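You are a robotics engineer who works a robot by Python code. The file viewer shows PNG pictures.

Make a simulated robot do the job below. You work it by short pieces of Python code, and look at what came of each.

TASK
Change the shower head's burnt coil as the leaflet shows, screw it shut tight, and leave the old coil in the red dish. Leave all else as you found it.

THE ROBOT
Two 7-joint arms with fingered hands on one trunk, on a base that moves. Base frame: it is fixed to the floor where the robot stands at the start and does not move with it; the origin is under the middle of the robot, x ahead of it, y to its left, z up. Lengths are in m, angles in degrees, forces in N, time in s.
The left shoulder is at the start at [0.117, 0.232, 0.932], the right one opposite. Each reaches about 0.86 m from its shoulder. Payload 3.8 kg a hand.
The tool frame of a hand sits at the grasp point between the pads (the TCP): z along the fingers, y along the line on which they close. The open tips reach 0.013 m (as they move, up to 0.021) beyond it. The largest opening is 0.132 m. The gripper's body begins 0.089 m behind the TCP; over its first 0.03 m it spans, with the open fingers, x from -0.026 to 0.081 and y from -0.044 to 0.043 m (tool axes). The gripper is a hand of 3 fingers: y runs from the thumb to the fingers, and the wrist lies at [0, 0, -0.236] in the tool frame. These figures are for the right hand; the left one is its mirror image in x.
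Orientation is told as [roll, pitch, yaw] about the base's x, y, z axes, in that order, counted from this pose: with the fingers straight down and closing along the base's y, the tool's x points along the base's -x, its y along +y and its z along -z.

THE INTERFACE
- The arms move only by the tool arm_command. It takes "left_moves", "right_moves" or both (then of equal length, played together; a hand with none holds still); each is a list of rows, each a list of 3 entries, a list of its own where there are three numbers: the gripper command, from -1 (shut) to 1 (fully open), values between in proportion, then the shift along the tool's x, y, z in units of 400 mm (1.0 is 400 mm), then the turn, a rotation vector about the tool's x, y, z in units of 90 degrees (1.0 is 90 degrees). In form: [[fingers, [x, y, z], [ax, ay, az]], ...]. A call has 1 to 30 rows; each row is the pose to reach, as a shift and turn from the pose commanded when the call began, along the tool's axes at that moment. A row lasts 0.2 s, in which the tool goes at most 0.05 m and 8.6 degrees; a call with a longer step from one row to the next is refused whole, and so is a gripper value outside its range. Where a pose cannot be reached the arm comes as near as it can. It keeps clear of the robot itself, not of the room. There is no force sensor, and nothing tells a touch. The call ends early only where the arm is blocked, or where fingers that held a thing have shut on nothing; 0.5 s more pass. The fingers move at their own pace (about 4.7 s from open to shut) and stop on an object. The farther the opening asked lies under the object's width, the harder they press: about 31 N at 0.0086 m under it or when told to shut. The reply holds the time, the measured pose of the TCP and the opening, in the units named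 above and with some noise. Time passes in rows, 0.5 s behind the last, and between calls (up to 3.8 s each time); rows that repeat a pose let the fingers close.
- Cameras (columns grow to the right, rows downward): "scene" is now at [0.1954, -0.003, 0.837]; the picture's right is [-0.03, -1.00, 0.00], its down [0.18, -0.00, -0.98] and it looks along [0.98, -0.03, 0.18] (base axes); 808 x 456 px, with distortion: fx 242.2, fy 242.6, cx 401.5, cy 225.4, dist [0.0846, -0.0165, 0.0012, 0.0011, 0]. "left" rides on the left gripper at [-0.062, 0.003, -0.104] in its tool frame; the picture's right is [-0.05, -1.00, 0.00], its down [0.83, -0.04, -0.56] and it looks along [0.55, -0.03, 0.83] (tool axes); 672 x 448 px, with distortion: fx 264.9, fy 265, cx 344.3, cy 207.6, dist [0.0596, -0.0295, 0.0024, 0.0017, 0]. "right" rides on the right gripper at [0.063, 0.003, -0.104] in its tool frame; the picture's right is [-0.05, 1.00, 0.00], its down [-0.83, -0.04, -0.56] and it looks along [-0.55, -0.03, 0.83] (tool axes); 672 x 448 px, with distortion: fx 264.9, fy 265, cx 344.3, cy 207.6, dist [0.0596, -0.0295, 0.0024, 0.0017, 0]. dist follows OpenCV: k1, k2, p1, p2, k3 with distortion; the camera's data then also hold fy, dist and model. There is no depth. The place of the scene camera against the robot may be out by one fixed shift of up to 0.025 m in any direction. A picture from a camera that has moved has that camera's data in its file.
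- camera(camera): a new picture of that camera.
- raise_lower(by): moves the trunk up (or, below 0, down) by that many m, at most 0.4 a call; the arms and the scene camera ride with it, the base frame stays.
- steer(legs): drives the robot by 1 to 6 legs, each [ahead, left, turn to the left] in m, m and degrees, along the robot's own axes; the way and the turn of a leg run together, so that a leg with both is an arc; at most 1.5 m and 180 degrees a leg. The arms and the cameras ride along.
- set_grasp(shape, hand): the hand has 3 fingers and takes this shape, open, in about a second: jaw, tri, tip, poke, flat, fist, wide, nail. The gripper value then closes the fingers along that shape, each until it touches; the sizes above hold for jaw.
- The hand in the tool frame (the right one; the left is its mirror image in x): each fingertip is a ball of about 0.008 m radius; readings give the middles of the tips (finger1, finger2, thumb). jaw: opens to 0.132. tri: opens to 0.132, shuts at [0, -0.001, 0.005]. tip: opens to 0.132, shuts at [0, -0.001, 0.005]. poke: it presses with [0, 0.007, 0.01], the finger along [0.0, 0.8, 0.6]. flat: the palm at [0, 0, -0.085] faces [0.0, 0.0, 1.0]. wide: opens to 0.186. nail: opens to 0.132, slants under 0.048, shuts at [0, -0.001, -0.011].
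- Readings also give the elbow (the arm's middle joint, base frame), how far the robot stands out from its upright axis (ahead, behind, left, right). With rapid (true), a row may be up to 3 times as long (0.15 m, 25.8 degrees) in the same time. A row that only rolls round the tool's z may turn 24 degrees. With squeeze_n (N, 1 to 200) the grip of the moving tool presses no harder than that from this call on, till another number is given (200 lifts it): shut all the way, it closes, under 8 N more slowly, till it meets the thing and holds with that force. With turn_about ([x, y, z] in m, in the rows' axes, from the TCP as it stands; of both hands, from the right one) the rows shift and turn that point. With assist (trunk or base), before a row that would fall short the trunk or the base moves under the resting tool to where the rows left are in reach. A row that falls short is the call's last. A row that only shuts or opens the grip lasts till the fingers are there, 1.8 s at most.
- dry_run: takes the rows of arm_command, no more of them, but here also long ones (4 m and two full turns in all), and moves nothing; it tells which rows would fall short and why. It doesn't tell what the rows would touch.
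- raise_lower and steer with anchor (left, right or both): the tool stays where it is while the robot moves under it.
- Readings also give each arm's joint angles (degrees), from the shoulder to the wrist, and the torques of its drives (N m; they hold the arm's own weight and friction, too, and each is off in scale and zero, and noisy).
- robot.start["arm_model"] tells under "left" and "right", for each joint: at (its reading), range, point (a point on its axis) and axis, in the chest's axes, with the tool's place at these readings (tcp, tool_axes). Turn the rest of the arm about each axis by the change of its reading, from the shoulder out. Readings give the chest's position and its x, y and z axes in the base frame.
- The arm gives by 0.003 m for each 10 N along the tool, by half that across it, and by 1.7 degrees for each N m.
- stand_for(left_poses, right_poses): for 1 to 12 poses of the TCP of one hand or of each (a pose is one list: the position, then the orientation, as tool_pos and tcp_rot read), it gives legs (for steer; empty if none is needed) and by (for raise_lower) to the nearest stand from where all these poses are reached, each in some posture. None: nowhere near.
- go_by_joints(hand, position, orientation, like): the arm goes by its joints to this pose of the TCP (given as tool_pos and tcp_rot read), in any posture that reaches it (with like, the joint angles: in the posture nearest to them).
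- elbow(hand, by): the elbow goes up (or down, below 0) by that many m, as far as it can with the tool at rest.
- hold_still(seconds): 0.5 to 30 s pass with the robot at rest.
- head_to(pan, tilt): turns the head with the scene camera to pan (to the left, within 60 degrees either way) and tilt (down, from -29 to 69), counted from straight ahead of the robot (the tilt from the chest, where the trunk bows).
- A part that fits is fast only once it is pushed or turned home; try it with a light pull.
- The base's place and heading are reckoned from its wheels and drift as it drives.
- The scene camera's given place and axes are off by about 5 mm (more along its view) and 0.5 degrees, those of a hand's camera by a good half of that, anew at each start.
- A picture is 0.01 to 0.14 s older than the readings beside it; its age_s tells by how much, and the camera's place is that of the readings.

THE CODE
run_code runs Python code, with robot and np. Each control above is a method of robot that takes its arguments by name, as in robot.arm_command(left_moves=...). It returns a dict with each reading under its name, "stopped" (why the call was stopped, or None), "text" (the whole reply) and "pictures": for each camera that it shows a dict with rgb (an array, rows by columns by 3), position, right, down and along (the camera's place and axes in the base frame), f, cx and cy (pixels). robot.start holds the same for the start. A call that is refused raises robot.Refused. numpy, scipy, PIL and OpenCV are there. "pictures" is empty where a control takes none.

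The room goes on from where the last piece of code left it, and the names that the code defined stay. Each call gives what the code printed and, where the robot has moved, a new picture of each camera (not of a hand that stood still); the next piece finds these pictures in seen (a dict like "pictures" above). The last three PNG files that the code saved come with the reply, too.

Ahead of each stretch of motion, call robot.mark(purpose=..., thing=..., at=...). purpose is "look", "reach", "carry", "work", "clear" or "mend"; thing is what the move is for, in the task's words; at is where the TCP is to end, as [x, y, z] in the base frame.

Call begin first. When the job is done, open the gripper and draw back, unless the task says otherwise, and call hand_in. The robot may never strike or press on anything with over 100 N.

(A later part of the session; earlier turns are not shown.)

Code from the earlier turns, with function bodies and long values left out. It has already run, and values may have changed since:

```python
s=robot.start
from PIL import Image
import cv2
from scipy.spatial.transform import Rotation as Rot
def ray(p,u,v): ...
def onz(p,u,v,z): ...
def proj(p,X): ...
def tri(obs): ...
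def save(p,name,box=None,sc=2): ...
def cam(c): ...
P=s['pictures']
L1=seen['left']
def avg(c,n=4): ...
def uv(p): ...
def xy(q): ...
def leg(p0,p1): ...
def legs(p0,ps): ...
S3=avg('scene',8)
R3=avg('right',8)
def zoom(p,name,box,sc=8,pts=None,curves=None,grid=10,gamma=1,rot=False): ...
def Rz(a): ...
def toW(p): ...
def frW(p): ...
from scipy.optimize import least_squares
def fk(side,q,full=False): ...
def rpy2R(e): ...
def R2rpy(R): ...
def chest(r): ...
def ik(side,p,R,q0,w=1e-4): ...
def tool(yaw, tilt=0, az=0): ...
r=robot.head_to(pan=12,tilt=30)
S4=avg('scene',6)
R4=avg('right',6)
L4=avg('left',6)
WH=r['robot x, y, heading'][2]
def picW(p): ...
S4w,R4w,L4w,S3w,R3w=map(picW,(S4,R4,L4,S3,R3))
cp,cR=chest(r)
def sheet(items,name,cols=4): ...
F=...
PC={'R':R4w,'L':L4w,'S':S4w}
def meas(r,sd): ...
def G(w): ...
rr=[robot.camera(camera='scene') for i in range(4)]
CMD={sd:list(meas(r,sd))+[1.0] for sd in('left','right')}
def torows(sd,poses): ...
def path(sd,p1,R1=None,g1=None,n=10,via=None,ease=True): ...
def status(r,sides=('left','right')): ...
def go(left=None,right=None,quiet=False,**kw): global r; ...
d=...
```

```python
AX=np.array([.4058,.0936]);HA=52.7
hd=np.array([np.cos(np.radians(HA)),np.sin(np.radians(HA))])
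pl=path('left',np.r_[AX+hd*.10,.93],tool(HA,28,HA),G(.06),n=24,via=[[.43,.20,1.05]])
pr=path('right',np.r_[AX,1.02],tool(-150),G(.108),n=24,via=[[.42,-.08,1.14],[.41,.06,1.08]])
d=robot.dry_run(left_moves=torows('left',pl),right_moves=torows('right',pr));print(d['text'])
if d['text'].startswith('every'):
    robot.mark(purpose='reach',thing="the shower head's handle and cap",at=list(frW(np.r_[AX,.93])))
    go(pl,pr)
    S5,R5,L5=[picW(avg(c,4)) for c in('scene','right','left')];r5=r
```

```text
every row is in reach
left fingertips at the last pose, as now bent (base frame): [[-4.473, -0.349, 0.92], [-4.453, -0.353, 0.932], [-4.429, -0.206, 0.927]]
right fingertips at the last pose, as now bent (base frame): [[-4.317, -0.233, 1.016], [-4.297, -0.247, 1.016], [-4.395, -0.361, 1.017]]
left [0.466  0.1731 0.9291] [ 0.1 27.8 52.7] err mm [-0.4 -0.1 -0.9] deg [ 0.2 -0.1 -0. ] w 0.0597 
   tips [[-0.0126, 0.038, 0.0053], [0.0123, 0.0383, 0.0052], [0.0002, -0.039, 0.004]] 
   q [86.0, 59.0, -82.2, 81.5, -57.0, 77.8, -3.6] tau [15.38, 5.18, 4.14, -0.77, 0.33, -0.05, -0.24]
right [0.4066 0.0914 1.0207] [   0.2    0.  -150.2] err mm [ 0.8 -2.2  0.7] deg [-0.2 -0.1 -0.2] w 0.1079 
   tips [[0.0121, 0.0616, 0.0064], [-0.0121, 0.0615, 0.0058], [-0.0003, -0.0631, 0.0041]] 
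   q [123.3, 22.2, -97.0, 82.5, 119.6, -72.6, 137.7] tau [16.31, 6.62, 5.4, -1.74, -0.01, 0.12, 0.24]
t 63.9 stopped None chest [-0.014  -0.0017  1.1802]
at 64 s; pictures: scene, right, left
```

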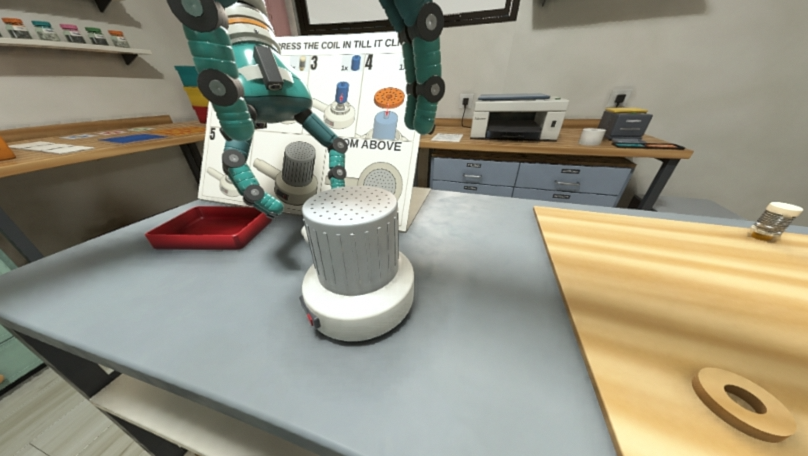

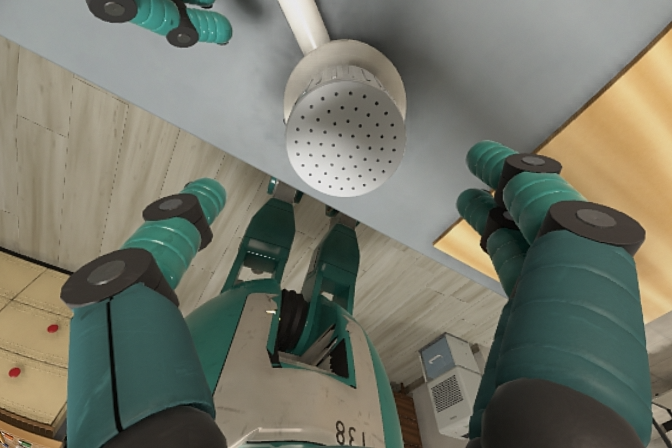

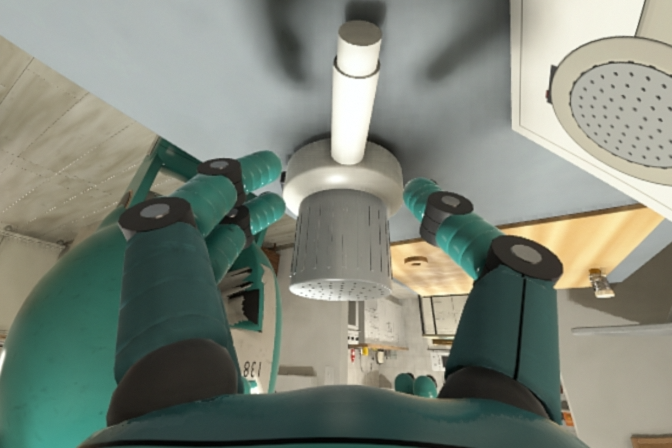

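```python
def camR(p): return np.stack([p['right'],p['down'],p['along']],1)
for nm,p,rd,sd in[('R0',picW(P['right']),s,'right'),('R5',R5,r5,'right'),('L0',picW(P['left']),s,'left'),('L5',L5,r5,'left'),('R5s',picW(seen['right']),r5,'right')]:
    t,R=meas(rd,sd);print(nm,R.T@(p['position']-t),Rot.from_matrix(R.T@camR(p)).as_euler('zyx',degrees=True))
print({c:toW(p['position']) for c,p in r5['pictures'].items()},R5['position'])
from scipy import ndimage as ndi
def gray(p): return p['rgb'].astype(float).mean(2)
def dots(p,c,rad,sig,thr):
    g=gray(p);l=ndi.gaussian_laplace(g,sig)*sig**2
    th=np.linspace(0,2*np.pi,60);poly=proj(p,np.c_[c[0]+rad*np.cos(th),c[1]+rad*np.sin(th),0*th+c[2]])
    m=np.zeros(g.shape,np.uint8);cv2.fillPoly(m,[poly.round().astype(np.int32)],1)
    ys,xs=np.nonzero((l==ndi.maximum_filter(l,3))&(l>thr)&(m>0));o=[]
    for y,x in zip(ys,xs):
        o.append((x+.5*(l[y,x-1]-l[y,x+1])/(l[y,x-1]-2*l[y,x]+l[y,x+1]),y+.5*(l[y-1,x]-l[y+1,x])/(l[y-1,x]-2*l[y,x]+l[y+1,x])))
    return np.array(o)
S5,R5,L5=[picW(avg(c,4)) for c in('scene','right','left')]
D=dots(R5,[.4058,.0936,.950],.039,1.3,8);print(len(D))
X=np.array([onz(R5,*q,.95) for q in D]);c=X.mean(0);print(c)
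rr_=np.hypot(*(X-c)[:,:2].T);an=np.degrees(np.arctan2((X-c)[:,1],(X-c)[:,0]))
o=np.argsort(rr_);print(np.c_[rr_[o]*1e3,an[o]].round(1).tolist())
zoom(R5,'r.png',(260,0,430,210),6,pts=D);zoom(L5,'l.png',(260,0,430,310),4.5);zoom(S5,'a.png',(285,175,430,350),7)
```

```text
R0 [ 0.0638  0.003  -0.1036] [ 93.4519 -33.7932   1.9179]
R5 [ 0.0643  0.0018 -0.1043] [ 93.5842 -33.7353   1.9803]
L0 [-0.0612  0.004  -0.1046] [-93.5457  33.5423   2.0084]
L5 [-0.0625  0.0038 -0.1052] [-93.5923  33.7518   1.9497]
R5s [ 0.0643  0.0018 -0.1043] [ 93.5842 -33.7353   1.9803]
{} [0.4631 0.1222 1.125 ]
72
[0.4074 0.0972 0.95  ]
[[2.6, 15.9], [6.2, 162.5], [9.0, -51.2], [10.5, 43.7], [10.7, 91.6], [12.0, -157.4], [12.9, 1.4], [13.3, 132.9], [13.7, -88.5], [14.9, -122.6], [16.2, -30.6], [16.6, 163.6], [18.8, 74.3], [19.1, 47.2], [19.5, -56.9], [19.7, 100.0], [19.7, -170.2], [20.2, 21.6], [21.3, 124.5], [21.8, -80.8], [22.1, -1.8], [22.1, -146.6], [23.1, -124.3], [23.2, -102.8], [23.4, 146.4], [24.2, -23.2], [25.6, 166.1], [26.5, -42.4], [27.2, 67.1], [27.4, 48.7], [27.5, 85.8], [27.8, -175.5], [28.1, 30.5], [28.4, 103.7], [28.4, -60.3], [29.3, 13.2], [29.5, 120.8], [29.7, -158.2], [30.0, -77.1], [30.8, -3.6], [30.9, -141.7], [31.1, -93.4], [31.1, 137.5], [31.5, -125.4], [31.7, -109.5], [32.5, -19.2], [32.8, 152.9], [34.1, -34.1], [34.4, 167.6], [34.6, 88.6], [34.6, 86.1], [34.7, 83.0], [34.7, 52.6], [34.8, 56.3], [34.8, 91.6], [34.9, 94.9], [34.9, 60.8], [35.0, 67.0], [35.1, 36.9], [35.3, 34.3], [35.6, 30.4], [35.7, -48.3], [36.0, -178.4], [37.1, -61.9], [37.4, -164.8], [38.3, -75.2], [38.6, -151.6], [39.2, -88.2], [39.6, -138.7], [39.8, -100.6], [39.8, -126.1], [40.0, -113.4]]
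at 64 s; pictures: r.png, l.png, a.png
```

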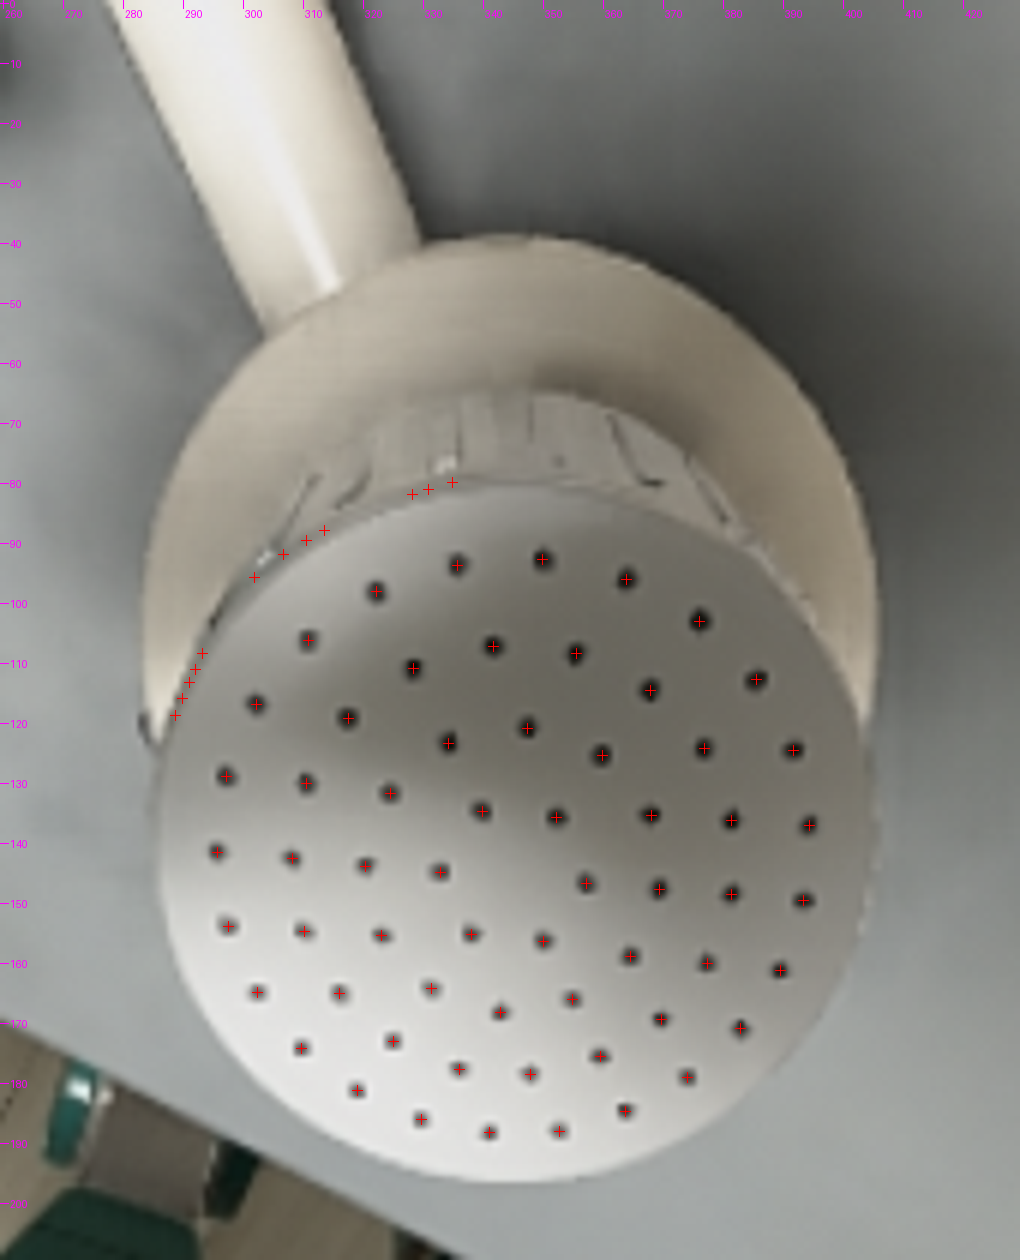

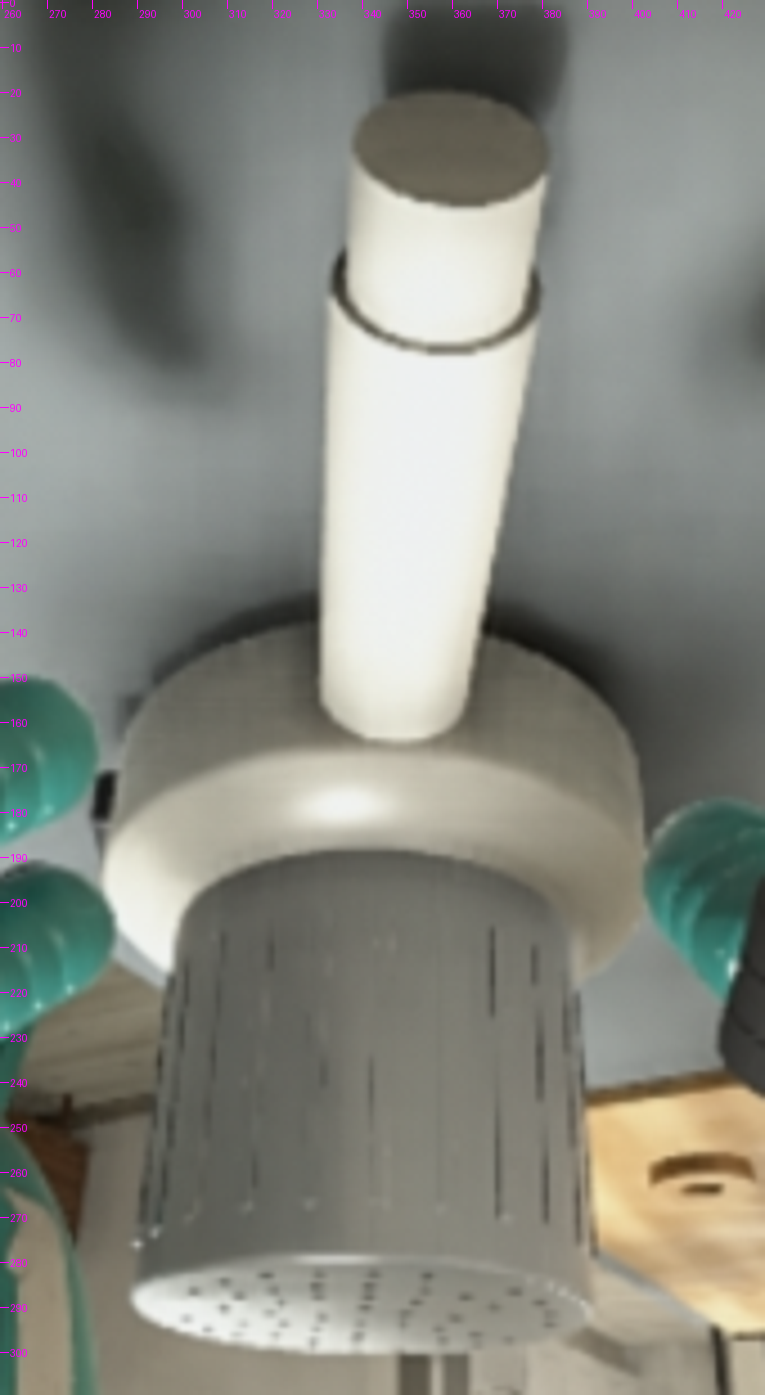

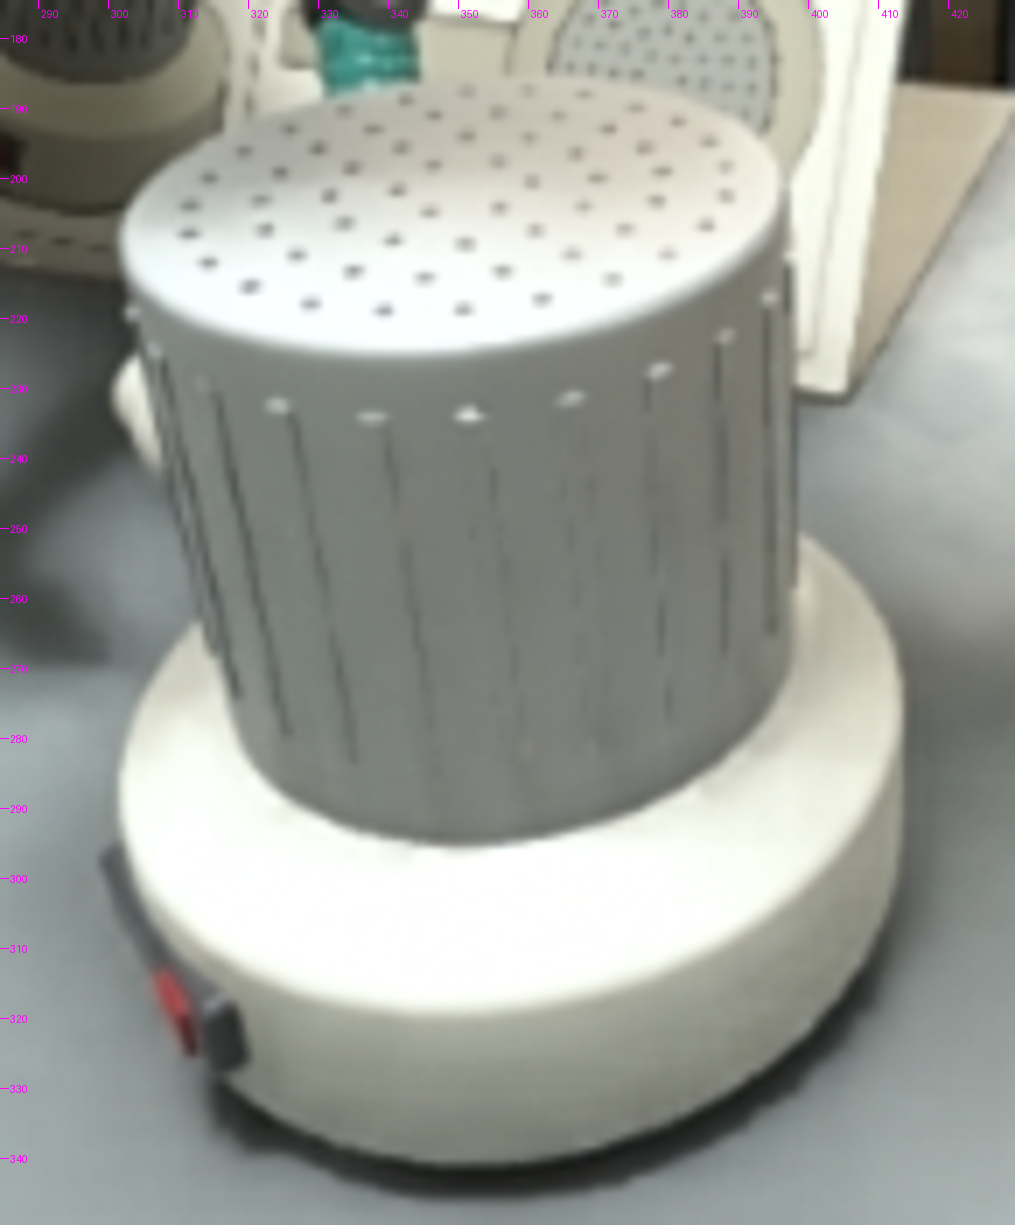

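```python
MP={'left':[],'right':[]}
def addmount(sd,rd,p):
    t,R=meas(rd,sd);MP[sd].append((R.T@(p['position']-t),R.T@camR(p)))
def mount(sd): return np.mean([m[0] for m in MP[sd]],0),Rot.from_matrix([m[1] for m in MP[sd]]).mean().as_matrix()
addmount('right',s,picW(P['right']));addmount('left',s,picW(P['left']));addmount('right',r5,R5);addmount('left',r5,L5)
addmount('left',{'left_tool_pos':[0.4026,0.1754,1.2508],'left_tcp_rot':[-.2,.3,0]},picW(L1))
addmount('right',{'right_tool_pos':[-4.2655,-0.5288,1.2514],'right_tcp_rot':[0,-.1,108.5]},R3w)
def tcp(sd,p):
    m,M=mount(sd);R=Rot.from_matrix(camR(p)).as_matrix()@M.T;return p['position']-R@m,R
print(mount('right')[0],mount('left')[0]);print(tcp('right',R5)[0],R2rpy(tcp('right',R5)[1]),tcp('left',L5)[0],R2rpy(tcp('left',L5)[1]))
for p,c in[(R4w,'R'),(R5,'R'),(R3w,'R'),(L4w,'L'),(L5,'L'),(S4w,'S'),(S5,'S'),(S3w,'S')]:p['c']=c
CAL={c:np.zeros(6) for c in'RLS'}
def cal(p,C=None):
    e=(C or CAL)[p['c']];q=dict(p);R=Rot.from_matrix(camR(p)).as_matrix();q['position']=p['position']+R@e[:3]
    R=R@Rot.from_rotvec(e[3:]).as_matrix();q['right'],q['down'],q['along']=R.T;return q
def pattern(c,ph,rad):
    return np.array([[c[0]+rad[k]*np.cos(ph+2*np.pi*i/(6*k+6)),c[1]+rad[k]*np.sin(ph+2*np.pi*i/(6*k+6)),c[2]] for k in range(4) for i in range(6*k+6)])
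D=dots(R5,[.4048,.0915,.950],.037,1.3,8);X=np.array([onz(R5,*q,.95) for q in D]);c=X.mean(0);print(len(D),c)
rr_=np.hypot(*(X-c)[:,:2].T);an=np.degrees(np.arctan2((X-c)[:,1],(X-c)[:,0]));o=np.argsort(rr_)
for k,(i,j) in enumerate([(0,6),(6,18),(18,36),(36,60)]): print(rr_[o[i:j]].mean(),rr_[o[i:j]].std(),(an[o[i:j]]%(60/(k+1))).round(1))
def tipsW(sd,rd,p):
    t,R=tcp(sd,p);return np.array(rd[sd+'_fingertips'])@R.T+t
TL=tipsW('left',r5,L5);TR_=tipsW('right',r5,R5)
def sph(p,c,rad,n=40):
    d=c-p['position'];L=np.linalg.norm(d);d=d/L;a=np.cross(d,p['down']);a/=np.linalg.norm(a);b=np.cross(d,a);th=np.arange(n)*2*np.pi/n
    return proj(p,c-d*rad**2/L+rad*np.sqrt(1-rad**2/L**2)*(np.outer(np.cos(th),a)+np.outer(np.sin(th),b)))
ims=[]
for p,T in[(R5,TR_[:2]),(R5,TR_[2:]),(R5,TL[:2]),(L5,TL[:2]),(L5,TL[2:]),(L5,TR_[:2]),(S5,TR_[:2]),(S5,TR_[2:]),(S5,TL[:2])]:
    u,v=proj(p,T).mean(0);h=55 if p['c']!='S' else 30
    ims.append(zoom(p,None,(int(u)-h,int(v)-h,int(u)+h,int(v)+h),220/h,curves=[sph(p,t,.008) for t in T]))
def tile(ims,name,cols=3):
    w=max(i.width for i in ims)+4;h=max(i.height for i in ims)+4;im=Image.new('RGB',(w*cols,h*(-(-len(ims)//cols))))
    for i,m in enumerate(ims): im.paste(m,(w*(i%cols),h*(i//cols)))
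    im.save(name)
tile(ims,'a.png')
```

```text
[ 0.0638  0.0028 -0.1043] [-0.0614  0.0037 -0.1052]
[0.4065 0.0925 1.0206] [   0.2348    0.0094 -150.2126] [0.4664 0.1737 0.9289] [ 0.1315 27.9737 52.7438]
60 [0.4047 0.0913 0.95  ]
0.008416222266675398 5.6472319255004016e-05 [52.4 51.4 51.5 51.4 52.  51.6]
0.016844970395508408 7.66308573146109e-05 [21.8 21.7 21.6 22.  21.6 21.8 21.4 22.1 21.4 21.8 21.9 21.8]
0.025248856437802957 5.0527562306661567e-05 [11.9 11.8 11.6 11.9 11.6 11.9 11.6 11.9 11.7 11.9 11.7 11.8 11.7 11.7
 11.7 11.8 11.6 11.7]
0.03362842235612437 5.1689560469385664e-05 [6.7 6.8 6.8 7.1 6.8 6.7 6.8 6.9 6.8 6.7 6.8 6.7 6.7 6.9 6.8 7.  6.7 6.8
 6.9 6.8 6.9 6.8 6.8 6.9]
at 64 s; pictures: a.png
```

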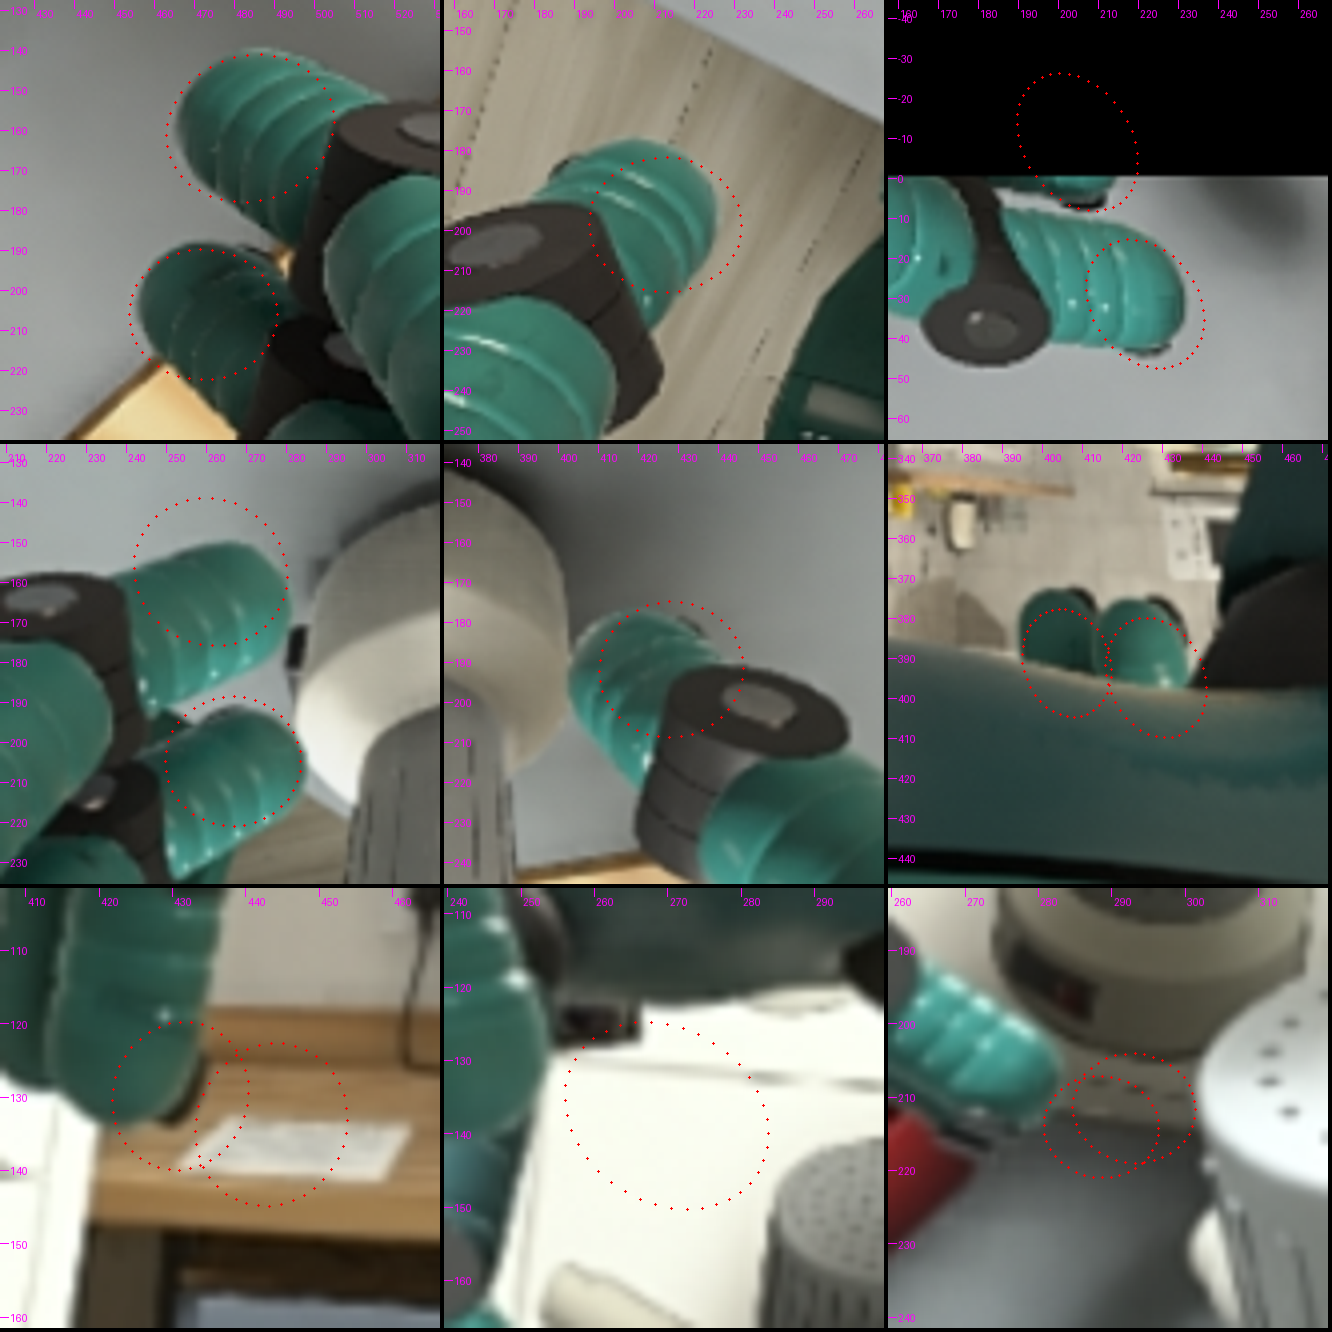

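```python
FE=dict(b1=[(R4w,359.7,33.4),(L4w,479.2,140.8),(R5,432,244.5)],b2=[(R4w,347.5,224.6),(S4w,533.3,205.3),(L5,646,205)],
 ring=[(R4w,310,87.3),(L4w,543.4,105.4),(S4w,744,399),(L5,415.7,264)],coil=[(R4w,229,222.6),(S4w,785.5,206),(L5,604,294.5)],
 hend=[(L4w,328.5,8),(L5,359.6,32.3)],pad=[(R4w,221,153),(L5,452,278)],leafBR=[(L5,512.5,127.5),(S4w,405,232),(R4w,445,172)],leafTR=[(S4w,435.5,28.7),(R4w,473,330.5)])
sheet([(p,u,v,15) for n,o in FE.items() for p,u,v in o if p is L5 or p is R5 or n in('pad','leafBR','leafTR')]+[(S4w,744,399,30)],'a.png')
rad0=.00842*np.arange(1,5);ph0=np.radians(51.8)
DO=[]
for p,cpx,sig,thr in[(R5,proj(R5,[.4047,.0913,.95])[0],1.3,8),(R4w,(498.2,114.5),.9,4),(L4w,(402.9,86.2),.9,4),(S4w,(353.3,204.8),.9,5)]:
    c=onz(p,*cpx,.95);D=dots(p,c,.0375,sig,thr);pp=proj(p,pattern(c,ph0,rad0))
    for it in range(5):
        dd=np.linalg.norm(pp[:,None]-D[None],axis=2);j=dd.argmin(1);ok=dd.min(1)<(2.5 if it<3 else .9)
        H=cv2.estimateAffine2D(pp[ok],D[j[ok]],ransacReprojThreshold=1)[0];pp=pp@H[:,:2].T+H[:,2]
    print(p['c'],len(D),ok.sum(),np.std(pp[ok]-D[j[ok]]));DO.append((p,np.nonzero(ok)[0],D[j[ok]]))
tile([zoom(p,None,(int(d[:,0].mean())-55,int(d[:,1].mean())-40,int(d[:,0].mean())+55,int(d[:,1].mean())+40),6,pts=d) for p,i,d in DO],'b.png',2)
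```

```text
R 60 60 0.0771925327413544
R 60 60 0.2198221924344165
L 57 57 0.20704673941607685
S 48 21 0.26598686349079137
at 64 s; pictures: a.png, b.png
```

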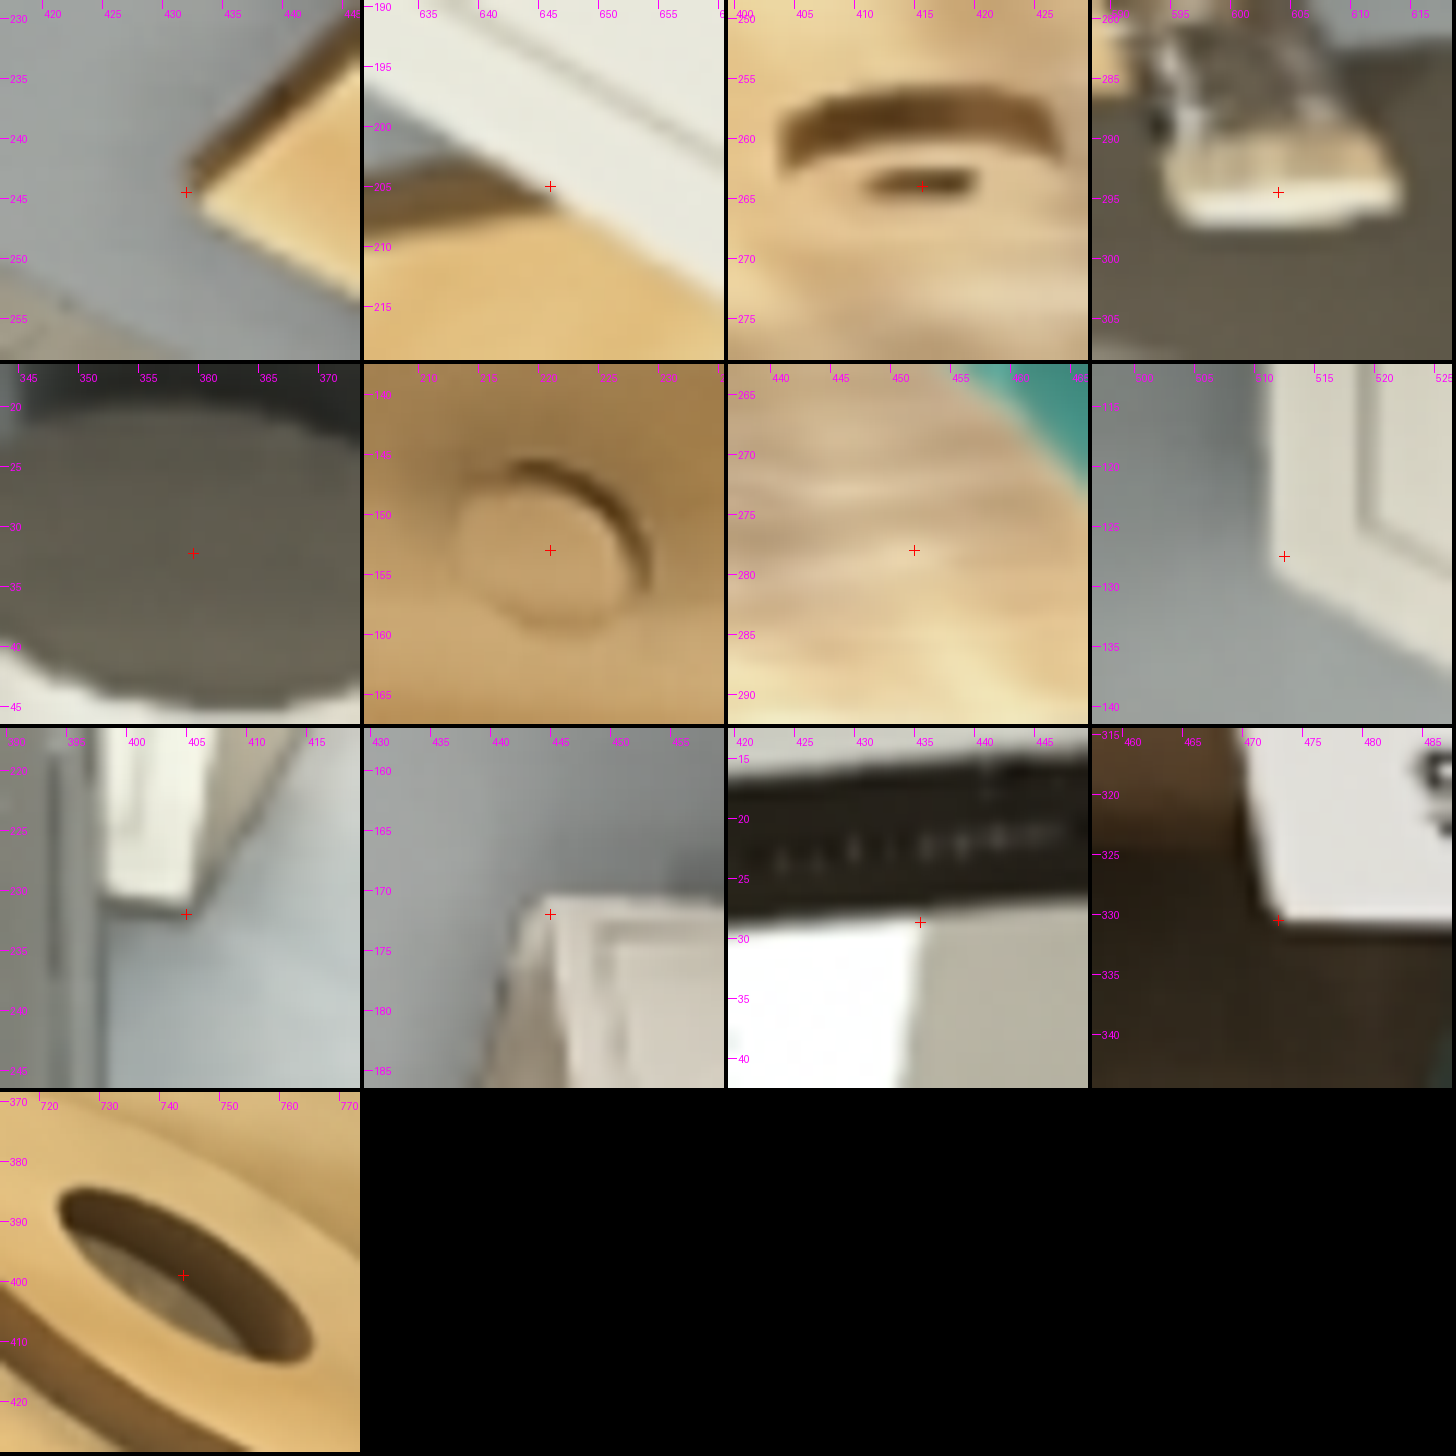

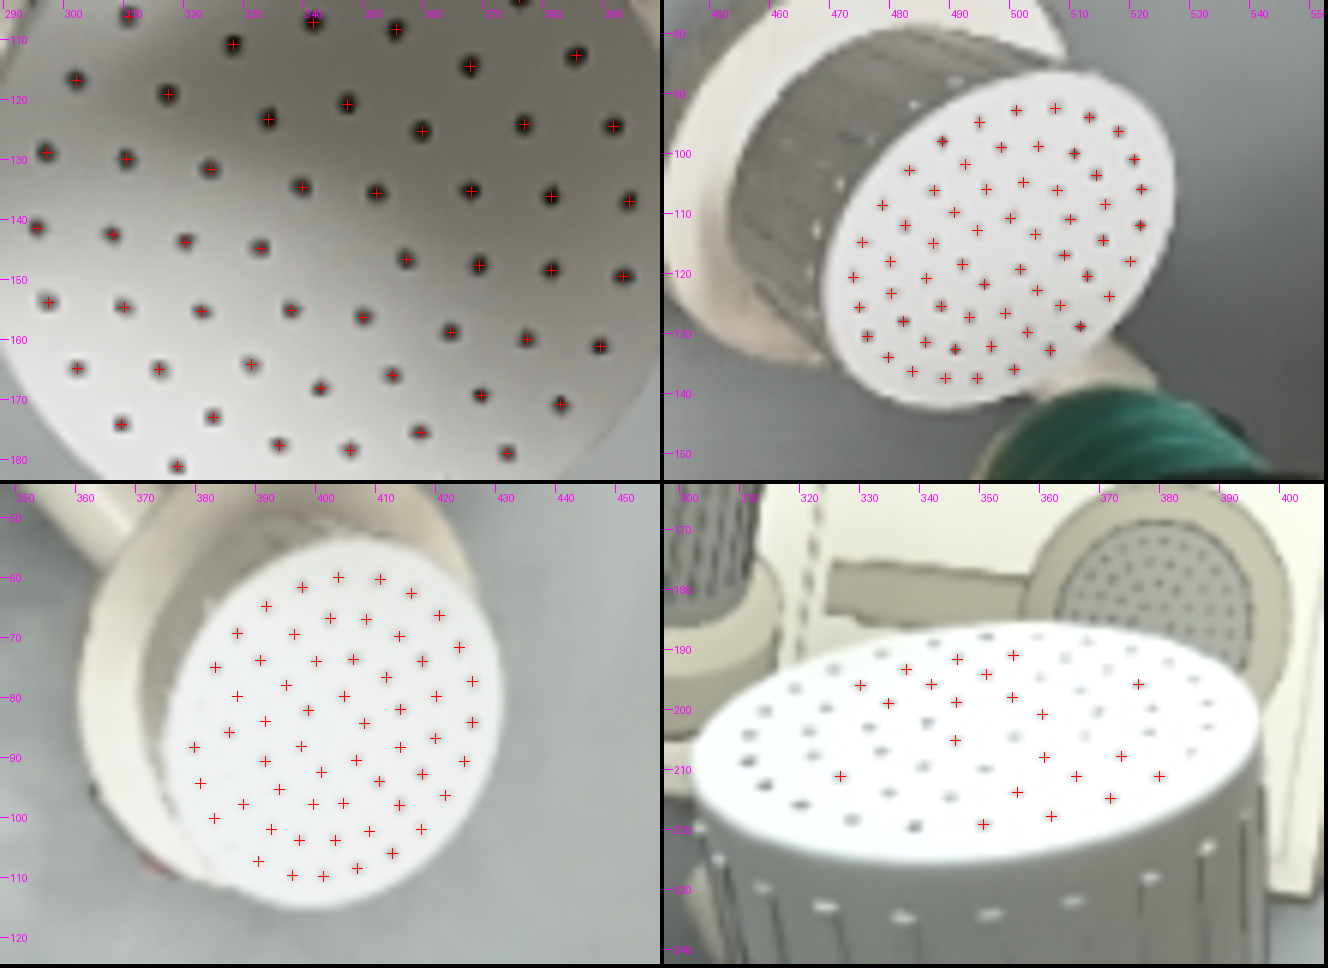

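```python
FE=dict(b1=[(R4w,359.7,33.4),(L4w,479.2,140.8),(R5,432.6,246.7)],b2=[(R4w,347.5,224.6),(S4w,533.3,205.3)],
 ring=[(R4w,310,87.3),(L4w,543.4,105.4),(S4w,744,398.6),(L5,415.5,263.7)],coil=[(R4w,229,222.6),(S4w,785.5,206),(L5,605,295.5)],
 hend=[(L4w,328.5,8),(L5,359.6,32.3)],leafBR=[(L5,511.3,128.7),(S4w,405.2,231),(R4w,444.7,171.7)],leafTR=[(S4w,435.7,28.6),(R4w,473,330.7)])
DO=DO[:3];CE=[(S5,353.2,204.3),(L5,340,289)]
def BA():
    names=list(FE)
    x0=np.r_[np.concatenate([CAL[c] for c in'RLS']),.4047,.0913,.95,ph0,1.,np.concatenate([tri([(cal(p),u,v) for p,u,v in FE[n]])[0] for n in names])]
    def f(x,pr=False):
        C={c:x[6*i:6*i+6] for i,c in enumerate('RLS')};o=[C['R'][:3]/.003,C['R'][3:]/.005,C['L'][:3]/.003,C['L'][3:]/.005,C['S'][:3]/.015,C['S'][3:]/.009]
        pt=pattern(x[18:21],x[21],rad0*x[22])
        for p,i,d in DO:
            e=proj(cal(p,C),pt[i])-d;o.append(e.ravel()/.5)
            if pr:print('dots',p['c'],e.mean(0),e.std())
        for p,u,v in CE:o.append((proj(cal(p,C),x[18:21])[0]-[u,v])/.7)
        for k,n in enumerate(names):
            es=[proj(cal(p,C),x[23+3*k:26+3*k])[0]-[u,v] for p,u,v in FE[n]];o+= [e/.4 for e in es]
            if pr:print(n,x[23+3*k:26+3*k],np.round(es,1).tolist())
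        o.append([(x[25]-x[28])/.0003])
        return np.concatenate(o)
    o=least_squares(f,x0,x_scale=.01);f(o.x,True);sd=np.sqrt(np.diag(np.linalg.inv(o.jac.T@o.jac)))
    for i,c in enumerate('RLS'): CAL[c]=o.x[6*i:6*i+6];print(c,CAL[c][:3]*1e3,np.degrees(CAL[c][3:]),sd[6*i:6*i+3]*1e3)
    print('cap',o.x[18:23],sd[18:23]);return o.x
x=BA()
for p,sig,thr in[(S5,.9,4),(L5,.8,4)]:
    D=dots(cal(p),x[18:21],.0375,sig,thr);pp=proj(cal(p),pattern(x[18:21],x[21],rad0*x[22]))
    dd=np.linalg.norm(pp[:,None]-D[None],axis=2);j=dd.argmin(1);ok=dd.min(1)<1.3;print(len(D),ok.sum());DO.append((p,np.nonzero(ok)[0],D[j[ok]]))
CE=[];x=BA()
```

```text
dots R [-0.0014  0.0062] 0.08931337525701459
dots R [-0.0243  0.0017] 0.2279137466012375
dots L [-0.016 -0.005] 0.21271441239476208
b1 [ 0.2967 -0.1011  0.8471] [[0.4, -0.2], [-0.0, 0.1], [0.4, -0.0]]
b2 [ 0.6757 -0.1366  0.8472] [[-0.1, 0.2], [-0.1, 0.3]]
ring [ 0.3688 -0.1874  0.8574] [[0.5, 0.2], [0.3, 0.5], [0.0, 0.1], [0.4, -0.2]]
coil [ 0.6202 -0.3892  0.895 ] [[-0.3, -0.1], [-0.1, -0.2], [-0.1, -0.1]]
hend [0.4917 0.2007 0.8638] [[0.1, -0.1], [-0.1, -0.0]]
leafBR [0.5443 0.0722 0.8477] [[0.1, -0.1], [0.4, -0.2], [0.4, -0.5]]
leafTR [0.6951 0.0576 1.1056] [[0.1, 0.0], [0.1, 0.0]]
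R [0.7797 0.8784 4.3087] [ 0.2156  0.1318 -0.1911] [0.8266 1.0317 1.5897]
L [ 0.0113  1.4711 -7.4324] [-0.064   0.1947  0.0618] [0.911  1.5298 1.796 ]
S [14.9467  0.9435  7.7442] [-0.398  -0.2943  0.4268] [1.1628 1.6269 1.3971]
cap [0.4059 0.0908 0.9555 0.9089 0.9486] [0.0004 0.0004 0.0017 0.003  0.0029]
78 4
50 18
dots R [-0.0009  0.0071] 0.0911647534566466
dots R [-0.0241  0.0001] 0.22772095434407824
dots L [-0.0155 -0.0075] 0.21423795275798155
dots S [-0.0447 -0.0726] 0.5148973635536039
dots L [-0.0158 -0.0002] 0.5012994480518603
b1 [ 0.2965 -0.1011  0.8464] [[0.3, -0.1], [-0.0, 0.2], [0.4, -0.0]]
b2 [ 0.6755 -0.1366  0.8465] [[-0.1, 0.2], [-0.1, 0.3]]
ring [ 0.3687 -0.1873  0.8569] [[0.6, 0.3], [0.3, 0.4], [0.0, 0.2], [0.5, -0.0]]
coil [ 0.6197 -0.3892  0.8946] [[-0.3, -0.2], [-0.1, -0.2], [-0.1, -0.1]]
hend [0.4913 0.2007 0.8642] [[-0.0, 0.0], [0.0, 0.0]]
leafBR [0.5437 0.0723 0.8476] [[0.1, -0.1], [0.4, -0.1], [0.4, -0.6]]
leafTR [0.6955 0.0576 1.1048] [[0.0, 0.0], [0.0, 0.0]]
R [0.5706 0.894  4.6059] [ 0.2682  0.1525 -0.1793] [0.7993 0.9838 1.5405]
L [-0.3736  1.3251 -6.3045] [-0.0221  0.2384  0.1012] [0.8651 1.4419 1.5603]
S [14.2152  0.4415  8.166 ] [-0.5221 -0.2064  0.4901] [0.9652 1.4149 1.31  ]
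cap [0.4058 0.0909 0.955  0.9089 0.9495] [0.0003 0.0004 0.0015 0.0028 0.0026]
at 64 s; pictures: none, as the robot has not moved
```

```python
def circ(c,rad,z,n=72):
    th=np.arange(n)*2*np.pi/n;return np.c_[c[0]+rad*np.cos(th),c[1]+rad*np.sin(th),0*th+z]
AX=x[18:20].copy();HA=52.1;hd=np.array([np.cos(np.radians(HA)),np.sin(np.radians(HA))]);hn=np.array([-hd[1],hd[0]])
def hcirc(d,rad,z):
    th=np.arange(30)*2*np.pi/30;return np.c_[AX+hd*d+np.outer(rad*np.cos(th),hn),z+rad*np.sin(th)]
M=[circ(AX,.038,.955),circ(AX,.038,.886),circ(AX,.053,.876),circ(AX,.053,.848),hcirc(.139,.010,.864),hcirc(.124,.012,.864),hcirc(.053,.012,.864)]
pt=pattern(x[18:21],x[21],rad0*x[22])
zoom(L5,'l.png',(260,0,430,310),4.5,curves=[proj(cal(L5),m) for m in M]);zoom(S5,'a.png',(285,175,430,350),7,curves=[proj(cal(S5),m) for m in M],pts=proj(cal(S5),pt))
```

```text
at 64 s; pictures: l.png, a.png
```

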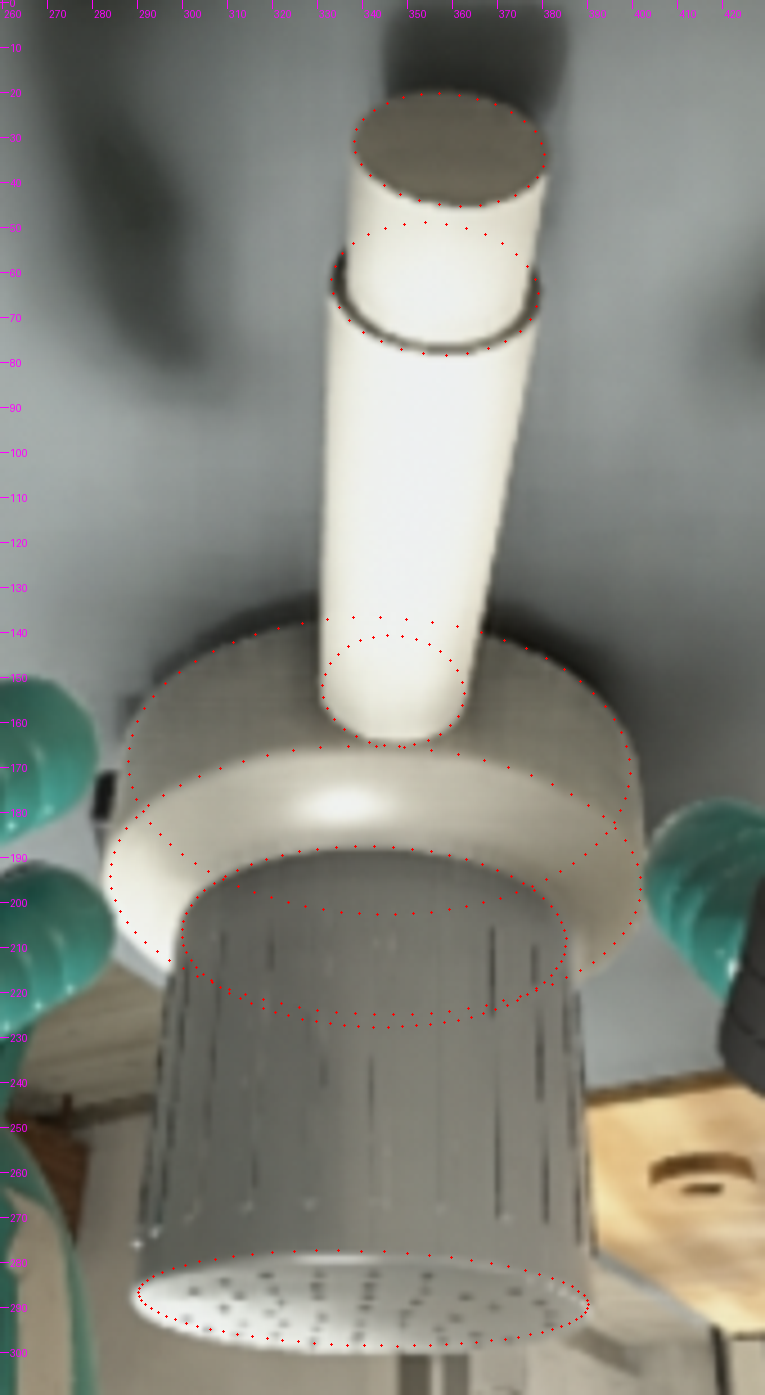

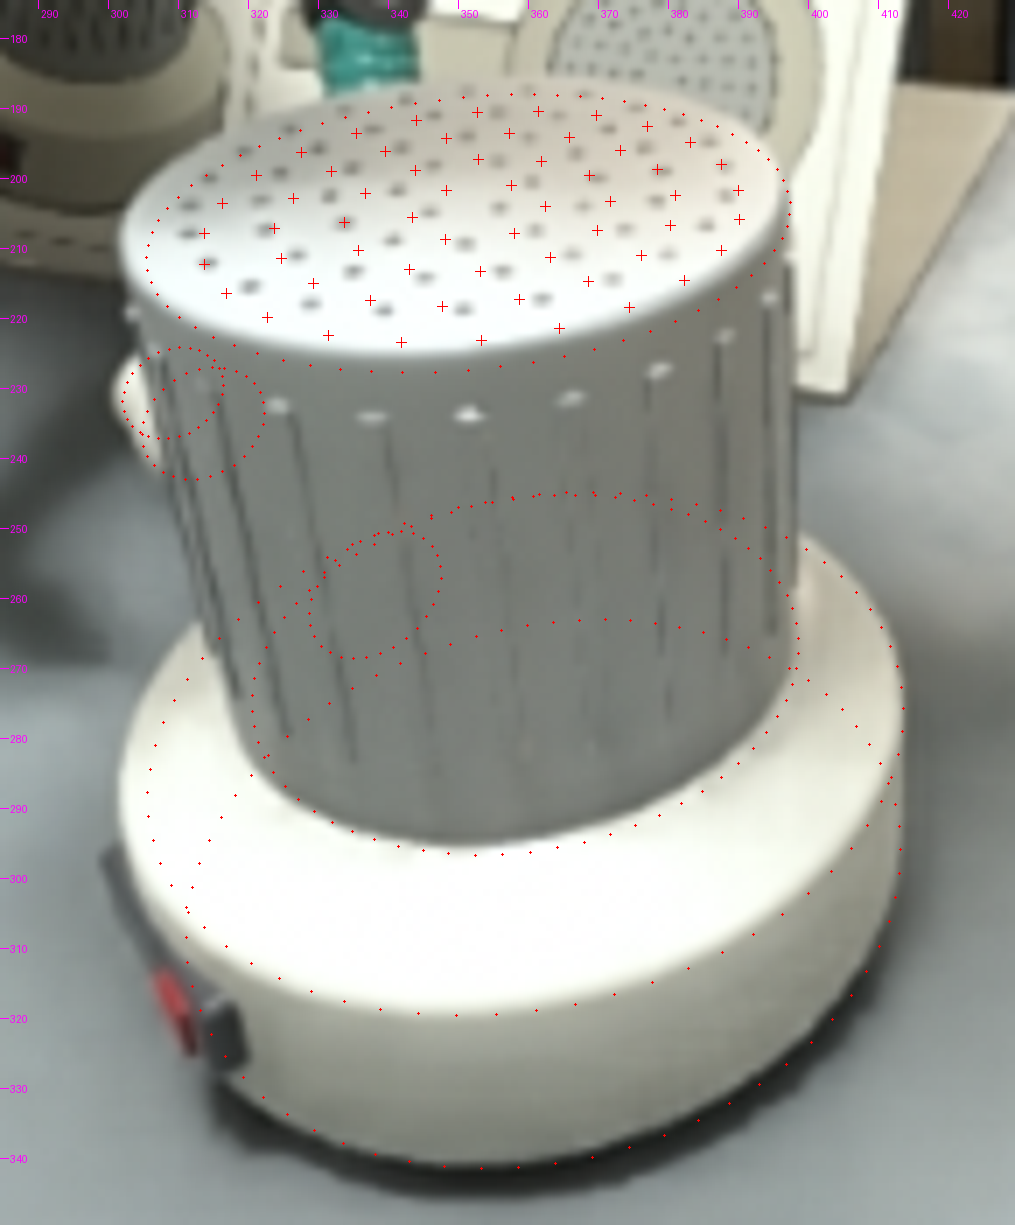

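```python
DO=DO[:3];CE=[(S5,351.1,201.1),(L5,340,290)];x=BA()
for p,sig,thr in[(S5,.9,4),(L5,.8,4)]:
    D=dots(cal(p),x[18:21],.0375,sig,thr);pp=proj(cal(p),pattern(x[18:21],x[21],rad0*x[22]))
    dd=np.linalg.norm(pp[:,None]-D[None],axis=2);j=dd.argmin(1);ok=dd.min(1)<1.3;print(len(D),ok.sum());DO.append((p,np.nonzero(ok)[0],D[j[ok]]))
CE=[];x=BA();AX=x[18:20].copy();ZT=x[20]
M=[circ(AX,.038,ZT),circ(AX,.038,ZT-.069),circ(AX,.053,ZT-.079),circ(AX,.053,ZT-.107),hcirc(.139,.010,.864),hcirc(.124,.012,.864),hcirc(.053,.012,.864)]
pt=pattern(x[18:21],x[21],rad0*x[22])
zoom(L5,'l.png',(260,0,430,310),4.5,curves=[proj(cal(L5),m) for m in M+[pt]]);zoom(S5,'a.png',(285,175,430,350),7,curves=[proj(cal(S5),m) for m in M+[pt]])
```

```text
dots R [-0.0016  0.0056] 0.09113504395522001
dots R [-0.0149  0.0031] 0.22730533167551162
dots L [-0.0122 -0.0035] 0.21275788543675345
b1 [ 0.2966 -0.1009  0.8477] [[0.4, -0.1], [-0.0, 0.2], [0.5, 0.0]]
b2 [ 0.6754 -0.1372  0.8478] [[-0.2, 0.2], [-0.1, 0.3]]
ring [ 0.3685 -0.1877  0.8572] [[0.4, 0.1], [0.2, 0.4], [0.0, 0.0], [0.3, -0.2]]
coil [ 0.6201 -0.3892  0.8954] [[-0.1, -0.1], [-0.0, -0.1], [-0.0, -0.1]]
hend [0.4918 0.2004 0.8633] [[0.1, -0.1], [-0.1, -0.0]]
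leafBR [0.5445 0.0714 0.8473] [[0.0, -0.1], [0.1, -0.4], [-0.1, -0.6]]
leafTR [0.695 0.057 1.106] [[0.0, 0.0], [0.0, 0.0]]
R [1.1156 1.3341 3.8968] [ 0.2525  0.0681 -0.1404] [0.825  1.0314 1.5897]
L [ 0.3041  1.4273 -7.5142] [-0.0658  0.1698  0.1149] [0.9101 1.5278 1.7942]
S [16.7361  3.7202  7.9396] [-0.0702 -0.3701  0.2715] [1.1675 1.6293 1.3886]
cap [0.406  0.0907 0.9562 0.9077 0.9474] [0.0004 0.0004 0.0017 0.003  0.0029]
61 60
46 19
dots R [-0.0012  0.0065] 0.0924548824009019
dots R [-0.0152 -0.0015] 0.2268475521993146
dots L [-0.0168 -0.0085] 0.2138097290238512
dots S [ 0.0001 -0.0005] 0.11043813315359281
dots L [0.0048 0.0104] 0.5783716314734783
b1 [ 0.2964 -0.1011  0.8471] [[0.4, -0.1], [-0.1, 0.2], [0.4, 0.1]]
b2 [ 0.6752 -0.1373  0.8472] [[-0.2, 0.2], [-0.2, 0.4]]
ring [ 0.3683 -0.1877  0.8568] [[0.4, 0.1], [0.2, 0.4], [0.0, 0.1], [0.4, -0.2]]
coil [ 0.6195 -0.3889  0.8952] [[-0.1, -0.1], [-0.0, -0.1], [0.0, -0.0]]
hend [0.4915 0.2003 0.8638] [[-0.0, 0.0], [0.0, 0.0]]
leafBR [0.544  0.0711 0.847 ] [[0.0, -0.1], [0.1, -0.5], [-0.1, -0.6]]
leafTR [0.6947 0.057  1.1055] [[0.0, 0.0], [0.0, 0.0]]
R [1.0328 1.4064 4.3014] [ 0.3104  0.0766 -0.1676] [0.796  0.9782 1.5121]
L [-0.0858  1.5212 -6.534 ] [-0.0088  0.2164  0.1608] [0.8544 1.431  1.5121]
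S [16.6706  4.4211  8.153 ] [-0.0576 -0.3446  0.2378] [0.6571 1.3152 1.0886]
cap [0.4058 0.0907 0.9556 0.9081 0.9482] [0.0003 0.0004 0.0015 0.0028 0.0025]
at 64 s; pictures: l.png, a.png
```

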